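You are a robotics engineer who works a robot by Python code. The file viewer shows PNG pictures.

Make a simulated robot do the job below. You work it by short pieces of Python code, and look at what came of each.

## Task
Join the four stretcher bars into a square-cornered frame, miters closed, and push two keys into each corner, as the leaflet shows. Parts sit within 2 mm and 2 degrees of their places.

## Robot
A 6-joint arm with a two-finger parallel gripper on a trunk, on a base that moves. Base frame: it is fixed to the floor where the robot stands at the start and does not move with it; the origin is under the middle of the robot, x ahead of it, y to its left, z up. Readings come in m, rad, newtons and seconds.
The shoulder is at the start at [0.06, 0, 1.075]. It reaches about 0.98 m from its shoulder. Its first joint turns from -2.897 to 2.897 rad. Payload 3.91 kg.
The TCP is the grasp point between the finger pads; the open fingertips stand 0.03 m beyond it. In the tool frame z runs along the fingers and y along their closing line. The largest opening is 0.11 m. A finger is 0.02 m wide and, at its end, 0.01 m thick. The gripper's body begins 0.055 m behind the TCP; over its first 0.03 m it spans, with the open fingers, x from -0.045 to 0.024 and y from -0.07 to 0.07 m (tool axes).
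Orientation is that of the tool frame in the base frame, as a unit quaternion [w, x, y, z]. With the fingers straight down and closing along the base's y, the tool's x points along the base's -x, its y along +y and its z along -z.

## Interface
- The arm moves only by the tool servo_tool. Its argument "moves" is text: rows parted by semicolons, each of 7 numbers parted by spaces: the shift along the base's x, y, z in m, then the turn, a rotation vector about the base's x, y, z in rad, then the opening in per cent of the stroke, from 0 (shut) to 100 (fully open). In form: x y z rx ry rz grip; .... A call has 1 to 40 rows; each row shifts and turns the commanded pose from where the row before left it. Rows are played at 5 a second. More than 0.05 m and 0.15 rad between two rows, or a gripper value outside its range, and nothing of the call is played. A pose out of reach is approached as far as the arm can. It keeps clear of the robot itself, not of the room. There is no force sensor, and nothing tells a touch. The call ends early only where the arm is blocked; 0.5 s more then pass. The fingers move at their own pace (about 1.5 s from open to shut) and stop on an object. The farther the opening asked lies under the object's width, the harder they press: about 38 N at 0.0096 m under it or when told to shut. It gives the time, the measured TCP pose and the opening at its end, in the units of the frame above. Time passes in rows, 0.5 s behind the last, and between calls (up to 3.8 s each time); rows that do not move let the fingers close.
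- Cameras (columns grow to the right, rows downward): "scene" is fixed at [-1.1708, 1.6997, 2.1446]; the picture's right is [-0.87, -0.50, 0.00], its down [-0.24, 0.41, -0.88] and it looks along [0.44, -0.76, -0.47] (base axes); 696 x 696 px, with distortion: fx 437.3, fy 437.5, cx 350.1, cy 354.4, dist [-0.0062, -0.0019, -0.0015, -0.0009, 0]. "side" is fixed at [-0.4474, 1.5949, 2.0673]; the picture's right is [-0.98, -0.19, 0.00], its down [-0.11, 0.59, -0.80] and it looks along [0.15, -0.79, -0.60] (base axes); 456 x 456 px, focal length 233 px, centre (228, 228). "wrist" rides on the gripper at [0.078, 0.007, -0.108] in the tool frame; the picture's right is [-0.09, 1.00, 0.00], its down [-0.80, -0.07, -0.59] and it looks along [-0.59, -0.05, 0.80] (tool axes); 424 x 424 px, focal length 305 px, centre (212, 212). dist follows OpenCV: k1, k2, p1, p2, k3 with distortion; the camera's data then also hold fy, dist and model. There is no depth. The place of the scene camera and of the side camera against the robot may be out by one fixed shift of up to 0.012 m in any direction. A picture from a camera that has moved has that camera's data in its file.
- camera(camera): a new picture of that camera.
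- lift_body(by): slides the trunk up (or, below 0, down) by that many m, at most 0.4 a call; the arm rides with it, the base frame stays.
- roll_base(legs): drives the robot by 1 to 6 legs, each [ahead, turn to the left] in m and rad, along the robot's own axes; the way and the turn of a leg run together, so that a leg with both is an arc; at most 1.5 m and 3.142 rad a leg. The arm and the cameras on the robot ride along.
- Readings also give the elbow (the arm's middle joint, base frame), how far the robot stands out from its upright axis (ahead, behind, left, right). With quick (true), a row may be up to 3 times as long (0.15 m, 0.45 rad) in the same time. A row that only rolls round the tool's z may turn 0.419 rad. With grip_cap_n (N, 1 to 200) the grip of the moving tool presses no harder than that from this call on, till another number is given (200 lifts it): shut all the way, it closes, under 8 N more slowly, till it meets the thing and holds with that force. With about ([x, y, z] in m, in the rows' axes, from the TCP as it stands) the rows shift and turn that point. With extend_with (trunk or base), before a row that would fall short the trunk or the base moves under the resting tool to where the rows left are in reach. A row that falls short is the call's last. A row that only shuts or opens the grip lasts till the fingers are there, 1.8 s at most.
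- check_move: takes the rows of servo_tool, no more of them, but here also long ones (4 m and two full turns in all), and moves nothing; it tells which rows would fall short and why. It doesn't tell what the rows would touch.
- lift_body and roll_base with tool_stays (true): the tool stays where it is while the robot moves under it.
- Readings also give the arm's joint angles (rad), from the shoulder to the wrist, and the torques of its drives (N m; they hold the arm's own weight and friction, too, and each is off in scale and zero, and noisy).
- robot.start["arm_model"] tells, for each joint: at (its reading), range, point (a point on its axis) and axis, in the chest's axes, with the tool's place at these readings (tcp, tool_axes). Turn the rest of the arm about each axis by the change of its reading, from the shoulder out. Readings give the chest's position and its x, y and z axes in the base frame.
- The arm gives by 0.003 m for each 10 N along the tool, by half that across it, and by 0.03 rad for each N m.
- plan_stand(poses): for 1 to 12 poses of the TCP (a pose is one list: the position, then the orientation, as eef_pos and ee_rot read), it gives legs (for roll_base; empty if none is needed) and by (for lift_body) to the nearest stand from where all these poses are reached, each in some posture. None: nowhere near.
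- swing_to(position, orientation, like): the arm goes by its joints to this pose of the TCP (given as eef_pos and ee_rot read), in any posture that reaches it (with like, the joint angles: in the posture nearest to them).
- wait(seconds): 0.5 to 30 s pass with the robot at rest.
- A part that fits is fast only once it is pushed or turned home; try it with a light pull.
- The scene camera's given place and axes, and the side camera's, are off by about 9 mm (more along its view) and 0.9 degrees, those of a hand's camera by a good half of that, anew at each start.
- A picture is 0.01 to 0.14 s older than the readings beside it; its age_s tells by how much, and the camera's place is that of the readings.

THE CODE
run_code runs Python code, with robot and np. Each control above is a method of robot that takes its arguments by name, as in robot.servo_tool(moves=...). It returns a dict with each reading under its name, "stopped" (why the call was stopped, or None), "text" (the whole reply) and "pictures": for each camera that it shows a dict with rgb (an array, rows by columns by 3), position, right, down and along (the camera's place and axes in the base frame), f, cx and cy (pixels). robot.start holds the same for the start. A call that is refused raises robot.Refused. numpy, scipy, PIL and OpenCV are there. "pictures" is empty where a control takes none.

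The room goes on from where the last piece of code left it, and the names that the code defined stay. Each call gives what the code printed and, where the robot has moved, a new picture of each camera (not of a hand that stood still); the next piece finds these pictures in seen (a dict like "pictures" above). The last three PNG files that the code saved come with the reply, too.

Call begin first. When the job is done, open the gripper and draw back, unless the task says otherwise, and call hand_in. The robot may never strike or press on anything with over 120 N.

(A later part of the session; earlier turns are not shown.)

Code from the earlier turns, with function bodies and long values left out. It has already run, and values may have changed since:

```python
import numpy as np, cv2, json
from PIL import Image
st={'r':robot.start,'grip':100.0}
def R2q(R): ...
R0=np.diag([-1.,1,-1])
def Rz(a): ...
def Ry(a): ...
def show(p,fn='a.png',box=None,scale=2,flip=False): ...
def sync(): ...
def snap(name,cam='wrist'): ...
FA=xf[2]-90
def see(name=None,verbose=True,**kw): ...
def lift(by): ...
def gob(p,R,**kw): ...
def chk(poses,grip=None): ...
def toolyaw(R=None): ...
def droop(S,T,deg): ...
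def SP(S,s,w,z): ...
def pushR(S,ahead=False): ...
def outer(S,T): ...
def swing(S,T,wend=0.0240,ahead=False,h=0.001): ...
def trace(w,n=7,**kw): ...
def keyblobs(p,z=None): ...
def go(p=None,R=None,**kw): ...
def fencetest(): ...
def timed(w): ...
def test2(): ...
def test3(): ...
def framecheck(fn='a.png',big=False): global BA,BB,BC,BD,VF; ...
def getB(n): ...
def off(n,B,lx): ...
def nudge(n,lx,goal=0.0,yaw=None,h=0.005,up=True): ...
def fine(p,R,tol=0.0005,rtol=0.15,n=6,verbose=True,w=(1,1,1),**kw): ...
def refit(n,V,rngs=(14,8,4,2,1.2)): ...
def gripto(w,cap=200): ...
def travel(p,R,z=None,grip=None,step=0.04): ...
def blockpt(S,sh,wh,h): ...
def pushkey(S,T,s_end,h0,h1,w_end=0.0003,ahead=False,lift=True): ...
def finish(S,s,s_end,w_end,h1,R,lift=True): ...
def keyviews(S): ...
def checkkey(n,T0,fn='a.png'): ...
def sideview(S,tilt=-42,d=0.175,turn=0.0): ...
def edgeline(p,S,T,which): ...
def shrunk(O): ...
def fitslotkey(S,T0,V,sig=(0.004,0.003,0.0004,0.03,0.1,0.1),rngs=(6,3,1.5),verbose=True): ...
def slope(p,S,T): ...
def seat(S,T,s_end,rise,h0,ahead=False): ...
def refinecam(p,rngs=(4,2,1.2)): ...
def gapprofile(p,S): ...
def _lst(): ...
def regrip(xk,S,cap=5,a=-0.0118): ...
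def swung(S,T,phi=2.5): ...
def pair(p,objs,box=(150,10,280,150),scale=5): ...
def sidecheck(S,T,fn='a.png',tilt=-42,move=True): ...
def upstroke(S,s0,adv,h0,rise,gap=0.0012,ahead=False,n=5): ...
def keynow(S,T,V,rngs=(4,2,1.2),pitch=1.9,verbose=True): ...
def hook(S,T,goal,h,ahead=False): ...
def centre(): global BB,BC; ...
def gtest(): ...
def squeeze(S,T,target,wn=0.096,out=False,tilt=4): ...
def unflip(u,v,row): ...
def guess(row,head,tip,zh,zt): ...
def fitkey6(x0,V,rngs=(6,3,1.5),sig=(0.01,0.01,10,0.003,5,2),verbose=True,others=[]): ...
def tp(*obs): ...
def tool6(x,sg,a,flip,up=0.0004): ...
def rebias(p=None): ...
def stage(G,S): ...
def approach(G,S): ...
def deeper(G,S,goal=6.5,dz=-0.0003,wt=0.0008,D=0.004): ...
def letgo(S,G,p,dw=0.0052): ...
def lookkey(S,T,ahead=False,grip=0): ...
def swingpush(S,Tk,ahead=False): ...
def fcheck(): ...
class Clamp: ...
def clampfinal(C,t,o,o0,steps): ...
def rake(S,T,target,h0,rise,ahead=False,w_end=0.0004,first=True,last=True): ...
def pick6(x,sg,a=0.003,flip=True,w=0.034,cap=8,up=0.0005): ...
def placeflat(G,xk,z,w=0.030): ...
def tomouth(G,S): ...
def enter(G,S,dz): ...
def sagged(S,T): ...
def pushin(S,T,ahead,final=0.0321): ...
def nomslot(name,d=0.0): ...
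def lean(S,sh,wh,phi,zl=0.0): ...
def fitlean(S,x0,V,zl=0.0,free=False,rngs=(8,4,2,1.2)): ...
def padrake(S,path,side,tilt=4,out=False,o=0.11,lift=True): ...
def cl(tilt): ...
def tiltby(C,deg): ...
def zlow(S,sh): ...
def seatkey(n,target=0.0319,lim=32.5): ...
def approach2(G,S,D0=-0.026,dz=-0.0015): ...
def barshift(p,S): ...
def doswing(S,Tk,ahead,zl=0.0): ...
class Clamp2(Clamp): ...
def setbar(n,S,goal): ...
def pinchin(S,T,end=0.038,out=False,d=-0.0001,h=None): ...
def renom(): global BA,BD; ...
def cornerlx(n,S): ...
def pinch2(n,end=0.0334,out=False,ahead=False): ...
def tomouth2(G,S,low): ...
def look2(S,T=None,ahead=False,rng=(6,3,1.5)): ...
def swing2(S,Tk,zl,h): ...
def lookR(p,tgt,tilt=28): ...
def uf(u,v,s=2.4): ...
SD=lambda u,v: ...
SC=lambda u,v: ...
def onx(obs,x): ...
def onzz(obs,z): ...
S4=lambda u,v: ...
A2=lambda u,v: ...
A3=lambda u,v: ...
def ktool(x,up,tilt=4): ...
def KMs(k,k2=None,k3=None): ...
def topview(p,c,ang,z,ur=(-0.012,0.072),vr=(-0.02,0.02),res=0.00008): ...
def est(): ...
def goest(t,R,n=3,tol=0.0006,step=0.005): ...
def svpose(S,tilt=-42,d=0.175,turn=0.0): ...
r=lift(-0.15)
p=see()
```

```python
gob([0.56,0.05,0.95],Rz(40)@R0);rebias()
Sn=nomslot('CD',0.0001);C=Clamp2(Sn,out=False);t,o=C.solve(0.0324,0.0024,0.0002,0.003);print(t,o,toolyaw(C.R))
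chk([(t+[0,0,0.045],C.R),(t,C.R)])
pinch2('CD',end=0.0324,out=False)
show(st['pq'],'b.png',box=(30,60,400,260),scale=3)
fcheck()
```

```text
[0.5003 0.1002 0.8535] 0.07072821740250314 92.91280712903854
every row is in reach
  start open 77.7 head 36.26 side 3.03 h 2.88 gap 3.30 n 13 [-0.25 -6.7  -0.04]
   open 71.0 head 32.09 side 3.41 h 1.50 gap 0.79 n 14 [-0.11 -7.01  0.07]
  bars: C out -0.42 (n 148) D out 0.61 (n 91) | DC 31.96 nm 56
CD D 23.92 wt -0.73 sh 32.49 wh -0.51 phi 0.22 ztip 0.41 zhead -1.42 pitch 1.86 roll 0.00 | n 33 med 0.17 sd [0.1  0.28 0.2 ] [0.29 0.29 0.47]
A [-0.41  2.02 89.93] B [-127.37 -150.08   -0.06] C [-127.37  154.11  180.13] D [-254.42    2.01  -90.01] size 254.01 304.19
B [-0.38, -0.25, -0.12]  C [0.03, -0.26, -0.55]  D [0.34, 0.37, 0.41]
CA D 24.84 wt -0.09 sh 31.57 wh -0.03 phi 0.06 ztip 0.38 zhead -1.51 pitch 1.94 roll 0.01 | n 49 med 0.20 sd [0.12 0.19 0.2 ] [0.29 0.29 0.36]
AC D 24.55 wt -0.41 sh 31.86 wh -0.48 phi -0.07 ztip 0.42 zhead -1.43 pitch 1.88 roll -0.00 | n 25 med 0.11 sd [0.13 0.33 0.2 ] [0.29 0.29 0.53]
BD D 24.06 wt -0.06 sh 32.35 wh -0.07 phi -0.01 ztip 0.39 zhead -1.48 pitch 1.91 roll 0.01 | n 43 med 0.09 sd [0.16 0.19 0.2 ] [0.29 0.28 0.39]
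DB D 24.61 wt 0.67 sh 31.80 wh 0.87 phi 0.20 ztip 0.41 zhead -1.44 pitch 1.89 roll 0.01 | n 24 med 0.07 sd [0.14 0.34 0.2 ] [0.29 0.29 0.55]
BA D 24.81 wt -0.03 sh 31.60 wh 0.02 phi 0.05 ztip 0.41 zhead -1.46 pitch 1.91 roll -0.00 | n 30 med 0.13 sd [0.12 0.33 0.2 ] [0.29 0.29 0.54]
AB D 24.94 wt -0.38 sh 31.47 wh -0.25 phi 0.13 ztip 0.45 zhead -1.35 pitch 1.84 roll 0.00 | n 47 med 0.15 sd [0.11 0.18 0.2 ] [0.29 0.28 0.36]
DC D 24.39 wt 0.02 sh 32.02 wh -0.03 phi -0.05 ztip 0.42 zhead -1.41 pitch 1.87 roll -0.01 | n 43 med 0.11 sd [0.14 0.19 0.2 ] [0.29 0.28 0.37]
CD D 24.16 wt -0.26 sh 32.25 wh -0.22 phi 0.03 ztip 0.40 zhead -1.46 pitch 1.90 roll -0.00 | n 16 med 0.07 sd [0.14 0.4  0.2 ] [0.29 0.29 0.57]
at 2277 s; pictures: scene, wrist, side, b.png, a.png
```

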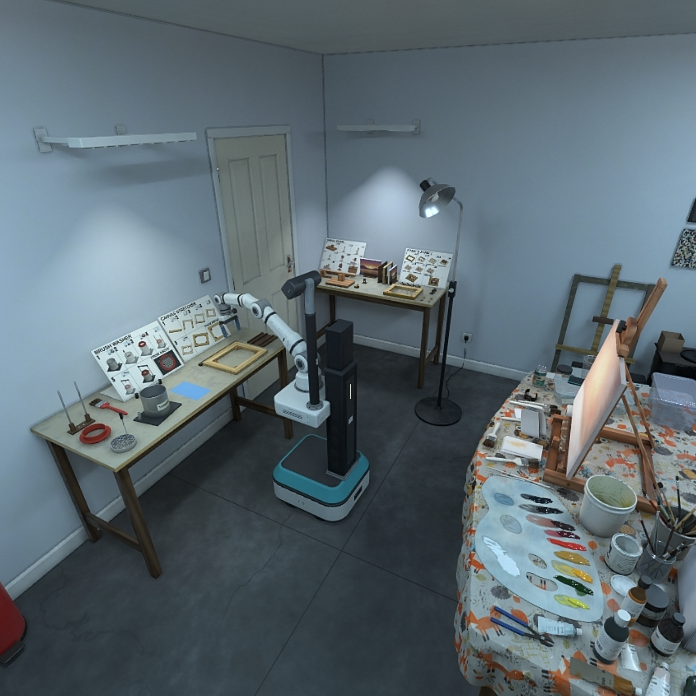

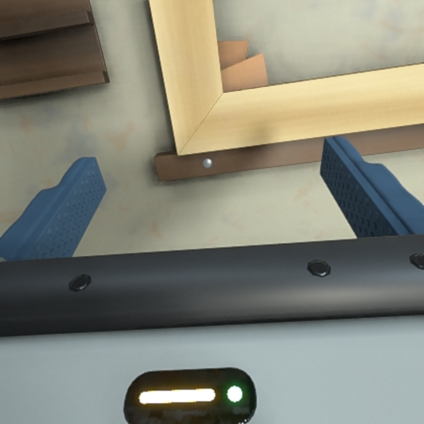

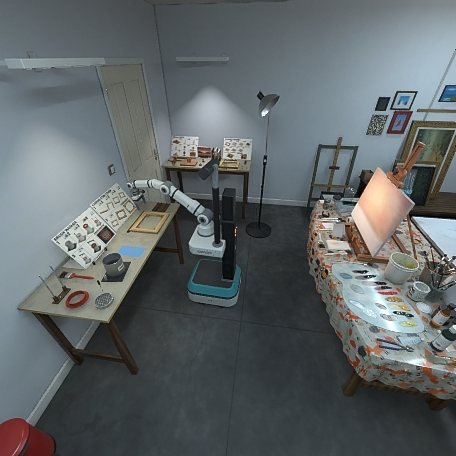

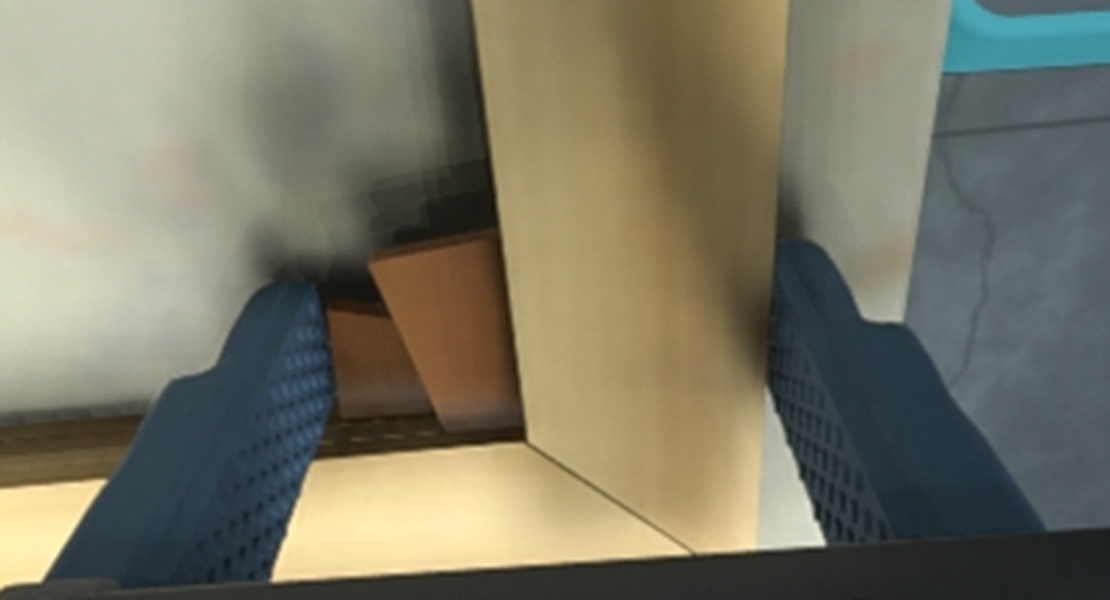

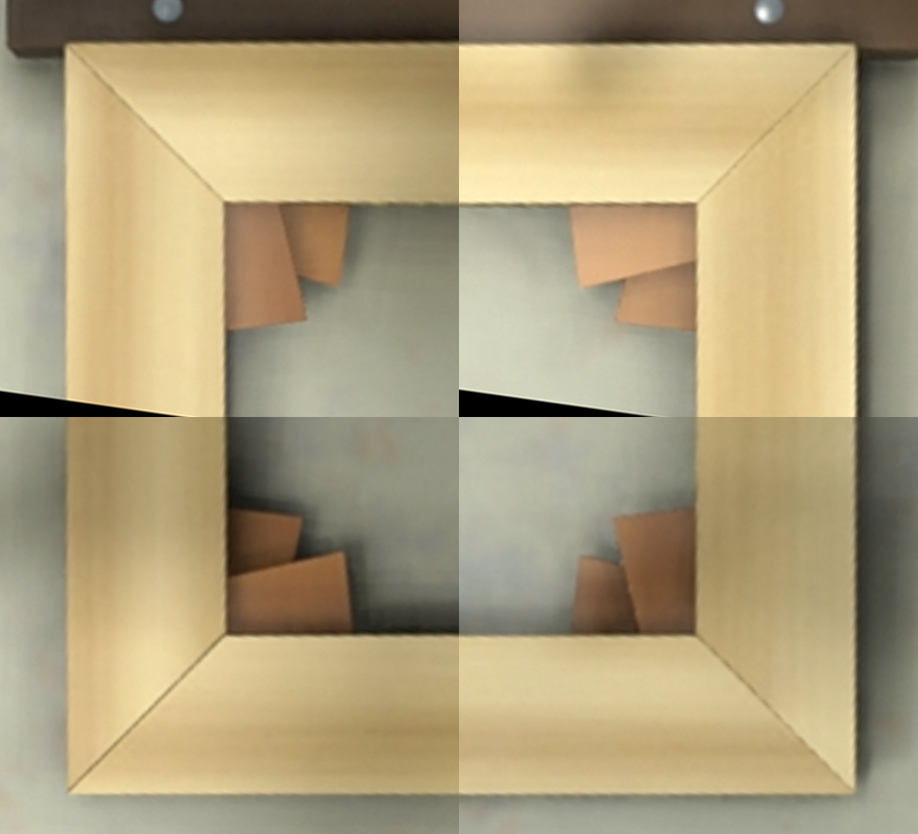

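```python
st['tight']=False
nudge('D',-0.06,goal=-0.2)
fcheck()
```

```text
nudge D steps 3 finger -0.11 out at lx -0.04, ends -0.30 0.55
A [-0.37  2.02 89.94] B [-127.42 -150.21   -0.01] C [-127.41  154.2   180.03] D [-254.08    2.02  -90.15] size 253.71 304.41
B [-0.14, -0.12, -0.1]  C [-0.1, -0.17, -0.24]  D [-0.37, 0.03, 0.43]
CA D 24.86 wt -0.00 sh 31.55 wh 0.03 phi 0.03 ztip 0.38 zhead -1.51 pitch 1.93 roll 0.01 | n 50 med 0.22 sd [0.13 0.19 0.2 ] [0.29 0.29 0.37]
AC D 24.51 wt -0.46 sh 31.90 wh -0.45 phi 0.01 ztip 0.42 zhead -1.42 pitch 1.88 roll -0.00 | n 27 med 0.11 sd [0.12 0.32 0.2 ] [0.29 0.29 0.52]
BD D 23.93 wt -0.13 sh 32.48 wh -0.05 phi 0.08 ztip 0.39 zhead -1.49 pitch 1.91 roll 0.00 | n 43 med 0.08 sd [0.17 0.18 0.2 ] [0.29 0.28 0.37]
DB D 24.62 wt 0.70 sh 31.79 wh 0.82 phi 0.12 ztip 0.41 zhead -1.45 pitch 1.90 roll -0.00 | n 25 med 0.09 sd [0.14 0.33 0.2 ] [0.29 0.29 0.54]
BA D 24.72 wt 0.08 sh 31.69 wh -0.04 phi -0.12 ztip 0.40 zhead -1.48 pitch 1.92 roll -0.01 | n 28 med 0.18 sd [0.17 0.34 0.2 ] [0.29 0.29 0.56]
AB D 24.94 wt -0.54 sh 31.47 wh -0.32 phi 0.22 ztip 0.45 zhead -1.36 pitch 1.85 roll 0.00 | n 46 med 0.12 sd [0.11 0.17 0.2 ] [0.29 0.28 0.36]
DC D 24.21 wt 0.00 sh 32.20 wh 0.01 phi 0.00 ztip 0.38 zhead -1.52 pitch 1.94 roll 0.00 | n 42 med 0.11 sd [0.14 0.18 0.2 ] [0.29 0.28 0.38]
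CD D 24.21 wt -0.10 sh 32.19 wh 0.03 phi 0.13 ztip 0.39 zhead -1.47 pitch 1.90 roll -0.00 | n 15 med 0.07 sd [0.14 0.39 0.2 ] [0.29 0.29 0.57]
at 2297 s; pictures: scene, wrist, side, a.png
```

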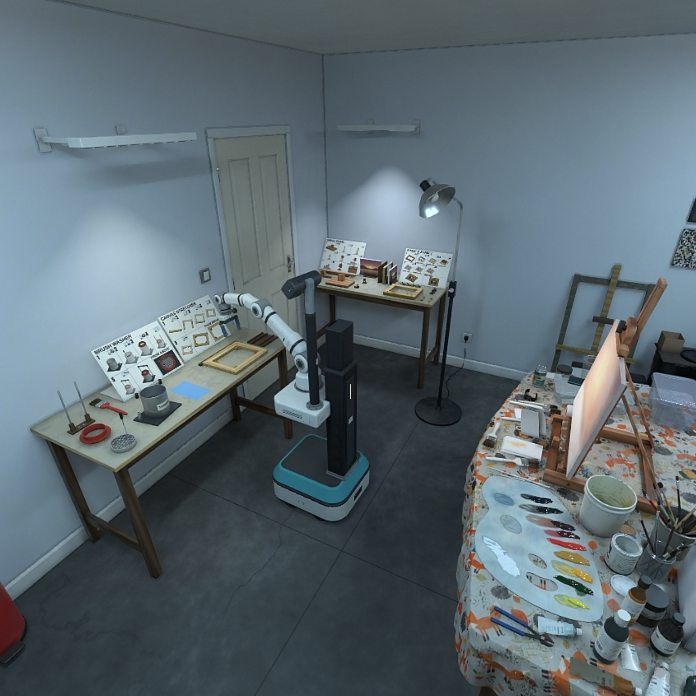

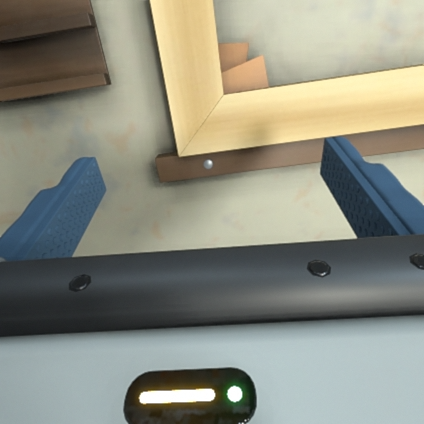

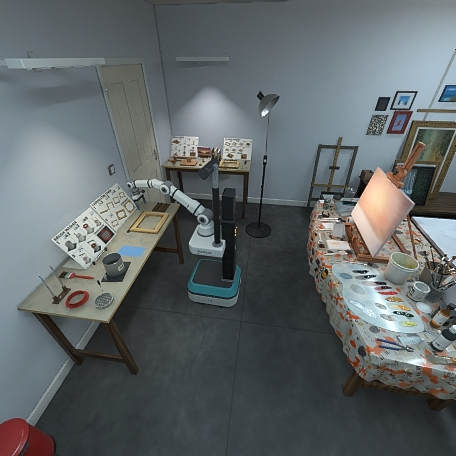

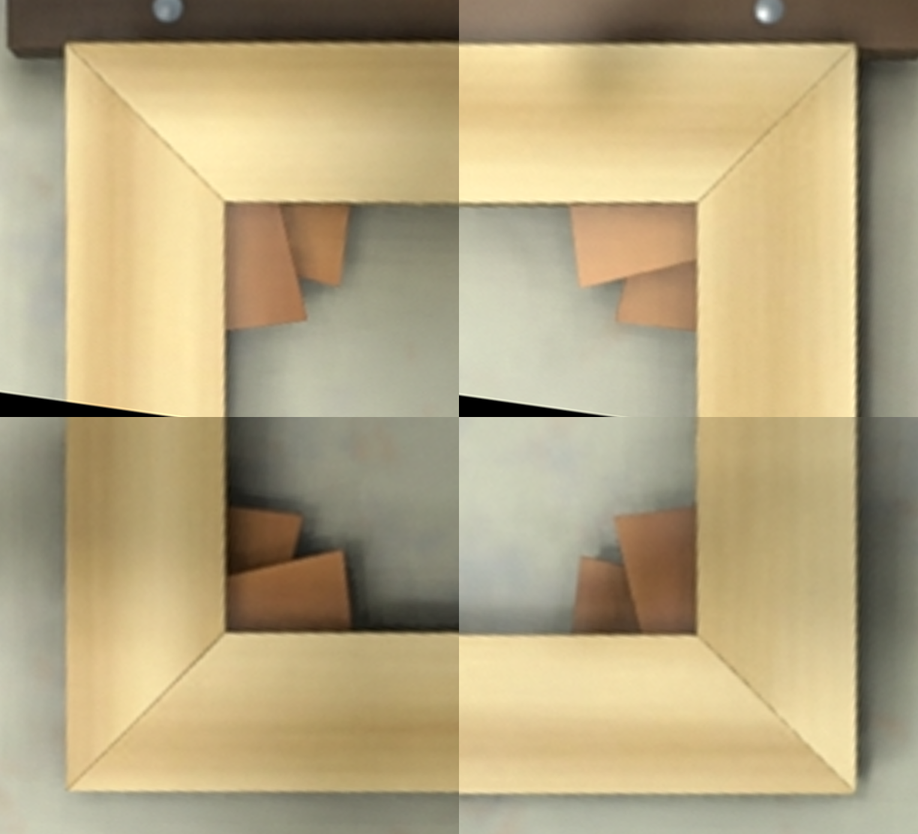

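```python
st['tight']=False
nudge('D',0.07,goal=-0.05)
fcheck()
```

```text
nudge D steps 1 finger 0.22 out at lx 0.05, ends 0.16 0.02
A [-0.4   2.02 89.94] B [-127.22 -150.2    -0.03] C [-127.23  154.19  180.07] D [-254.01    2.02  -90.11] size 253.61 304.39
B [-0.2, -0.13, -0.06]  C [-0.03, -0.18, -0.33]  D [-0.34, -0.04, 0.26]
CA D 24.88 wt -0.03 sh 31.52 wh -0.03 phi -0.00 ztip 0.38 zhead -1.52 pitch 1.94 roll 0.02 | n 50 med 0.22 sd [0.13 0.19 0.2 ] [0.29 0.29 0.36]
AC D 24.52 wt -0.42 sh 31.89 wh -0.40 phi 0.02 ztip 0.42 zhead -1.42 pitch 1.88 roll -0.00 | n 27 med 0.13 sd [0.13 0.33 0.2 ] [0.29 0.29 0.53]
BD D 23.88 wt -0.14 sh 32.53 wh -0.06 phi 0.09 ztip 0.39 zhead -1.49 pitch 1.91 roll 0.01 | n 44 med 0.10 sd [0.16 0.18 0.2 ] [0.29 0.28 0.38]
DB D 24.69 wt 0.47 sh 31.72 wh 0.63 phi 0.16 ztip 0.41 zhead -1.46 pitch 1.91 roll -0.00 | n 25 med 0.12 sd [0.19 0.34 0.2 ] [0.29 0.29 0.55]
BA D 24.94 wt 0.13 sh 31.46 wh -0.03 phi -0.16 ztip 0.41 zhead -1.46 pitch 1.91 roll -0.00 | n 30 med 0.08 sd [0.13 0.31 0.2 ] [0.29 0.29 0.51]
AB D 25.02 wt -0.39 sh 31.39 wh -0.30 phi 0.10 ztip 0.44 zhead -1.38 pitch 1.86 roll -0.00 | n 48 med 0.11 sd [0.11 0.16 0.2 ] [0.29 0.28 0.33]
DC D 24.23 wt -0.01 sh 32.18 wh -0.06 phi -0.05 ztip 0.38 zhead -1.53 pitch 1.95 roll 0.01 | n 43 med 0.10 sd [0.14 0.18 0.2 ] [0.29 0.28 0.38]
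CD D 24.00 wt -0.09 sh 32.41 wh 0.11 phi 0.21 ztip 0.39 zhead -1.46 pitch 1.90 roll 0.00 | n 16 med 0.06 sd [0.14 0.39 0.2 ] [0.29 0.29 0.57]
at 2315 s; pictures: scene, wrist, side, a.png
```

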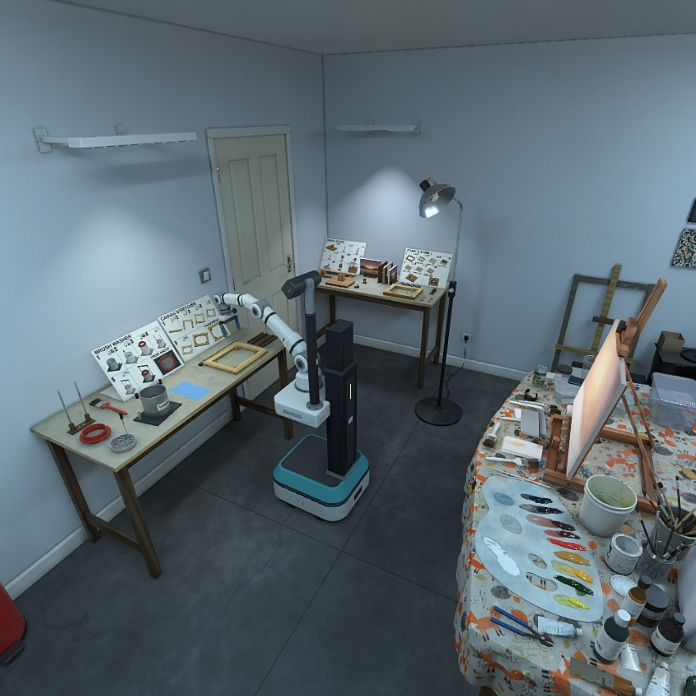

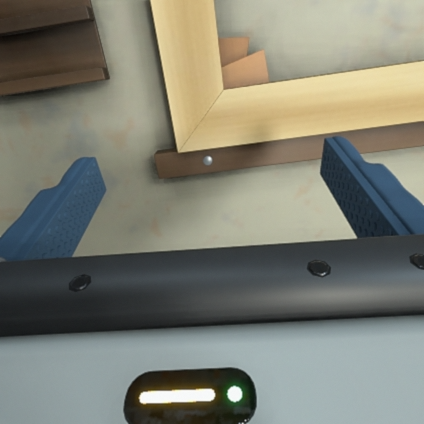

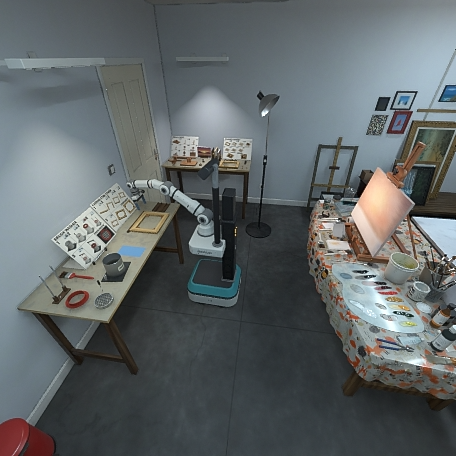

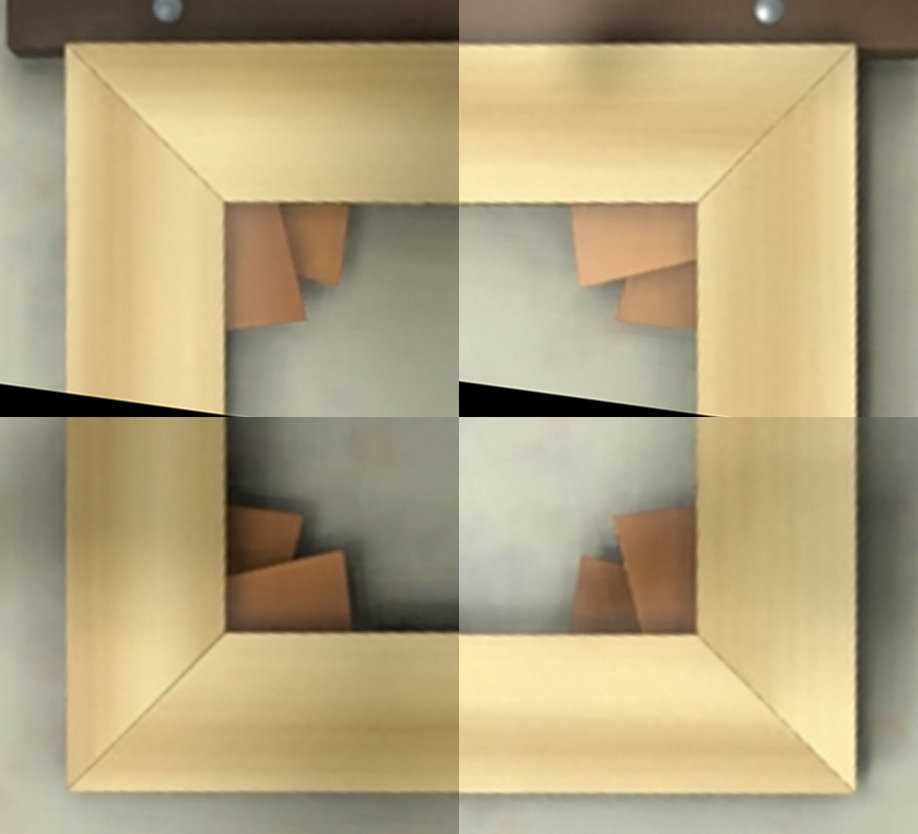

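```python
gob([0.56,-0.04,1.00],Rz(FA)@R0,grip=100)
go([0.47,0.0,1.14],Rz(FA)@Ry(10)@R0,grip=100,quiet=True,hold=1)
pf=snap('final');show(pf,'b.png',box=(0,0,424,260),scale=3,flip=True)
go([0.39,0.0,1.12],R0,grip=100,quiet=True)
r=robot.wait(seconds=5);st['r']=r;print(r['eef_pos'],r['opening'])
s1=robot.camera(camera='scene')['pictures']['scene']['rgb'];s0=robot.start['pictures']['scene']['rgb']
Image.fromarray(np.vstack([s[280:480,20:310] for s in (s0,s1)])).resize((1015,1400),Image.LANCZOS).save('a.png')
```

```text
[0.3919, -0.0009, 1.1185] 0.1101
at 2324 s; pictures: scene, wrist, side, b.png, a.png
```

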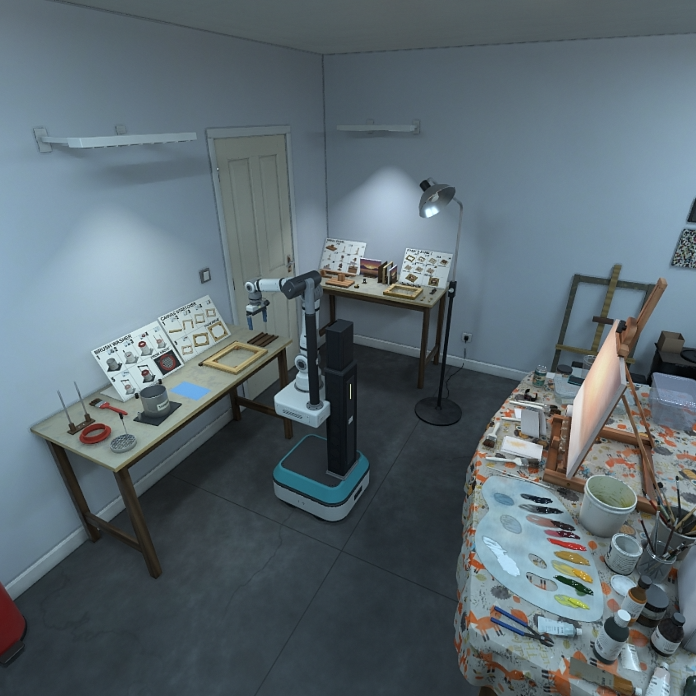

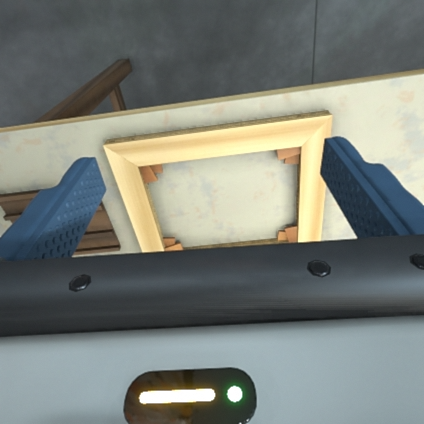

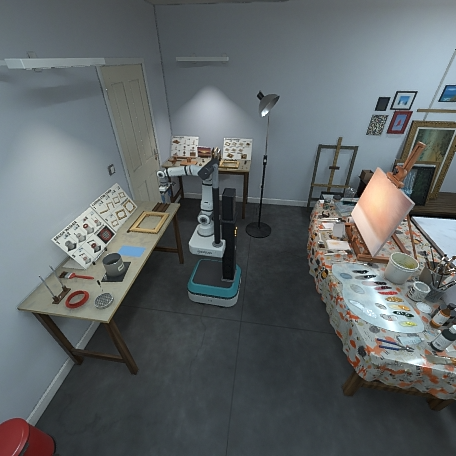

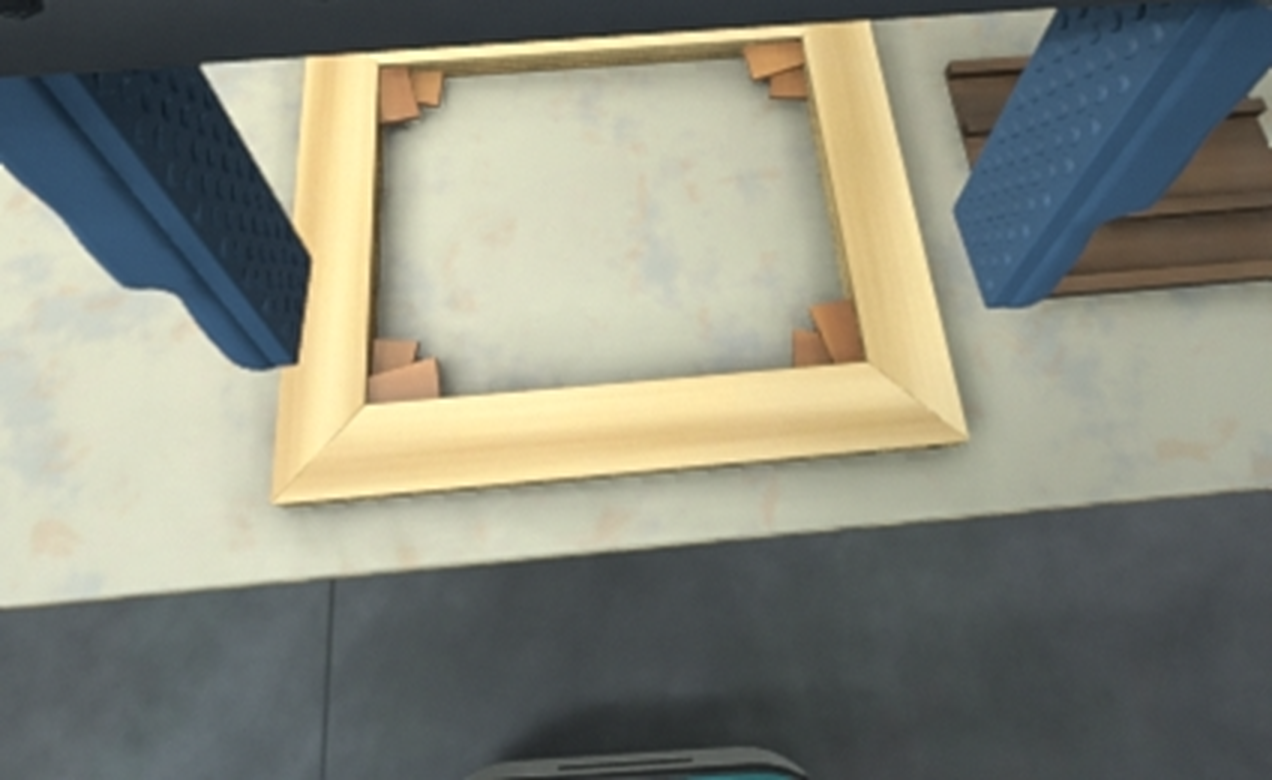

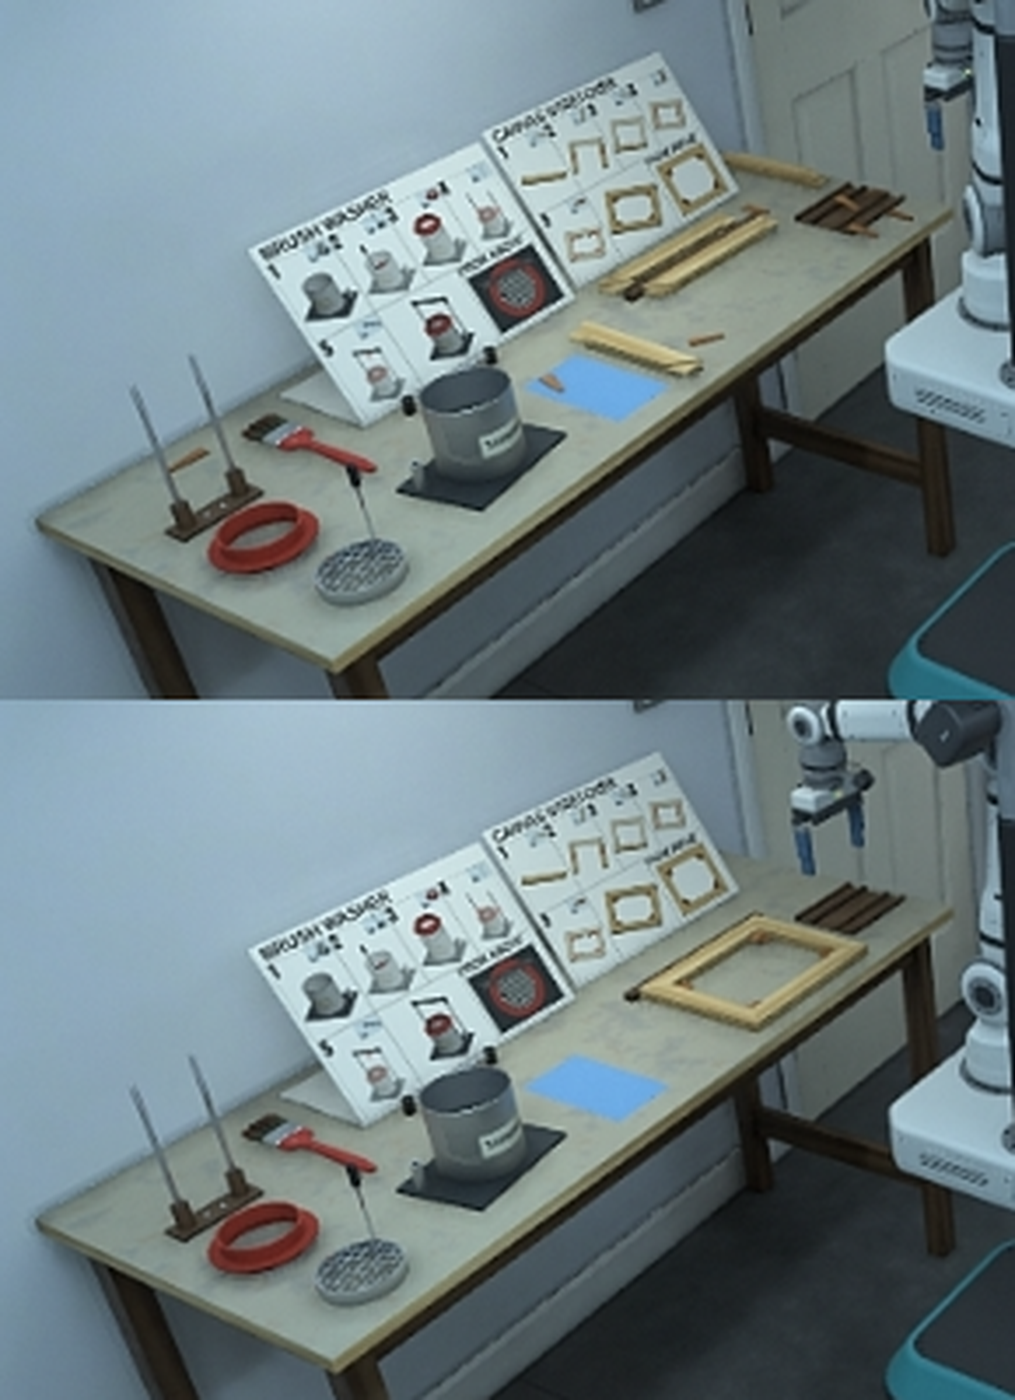

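Request:
hand_in()

```text
Handed in.
```

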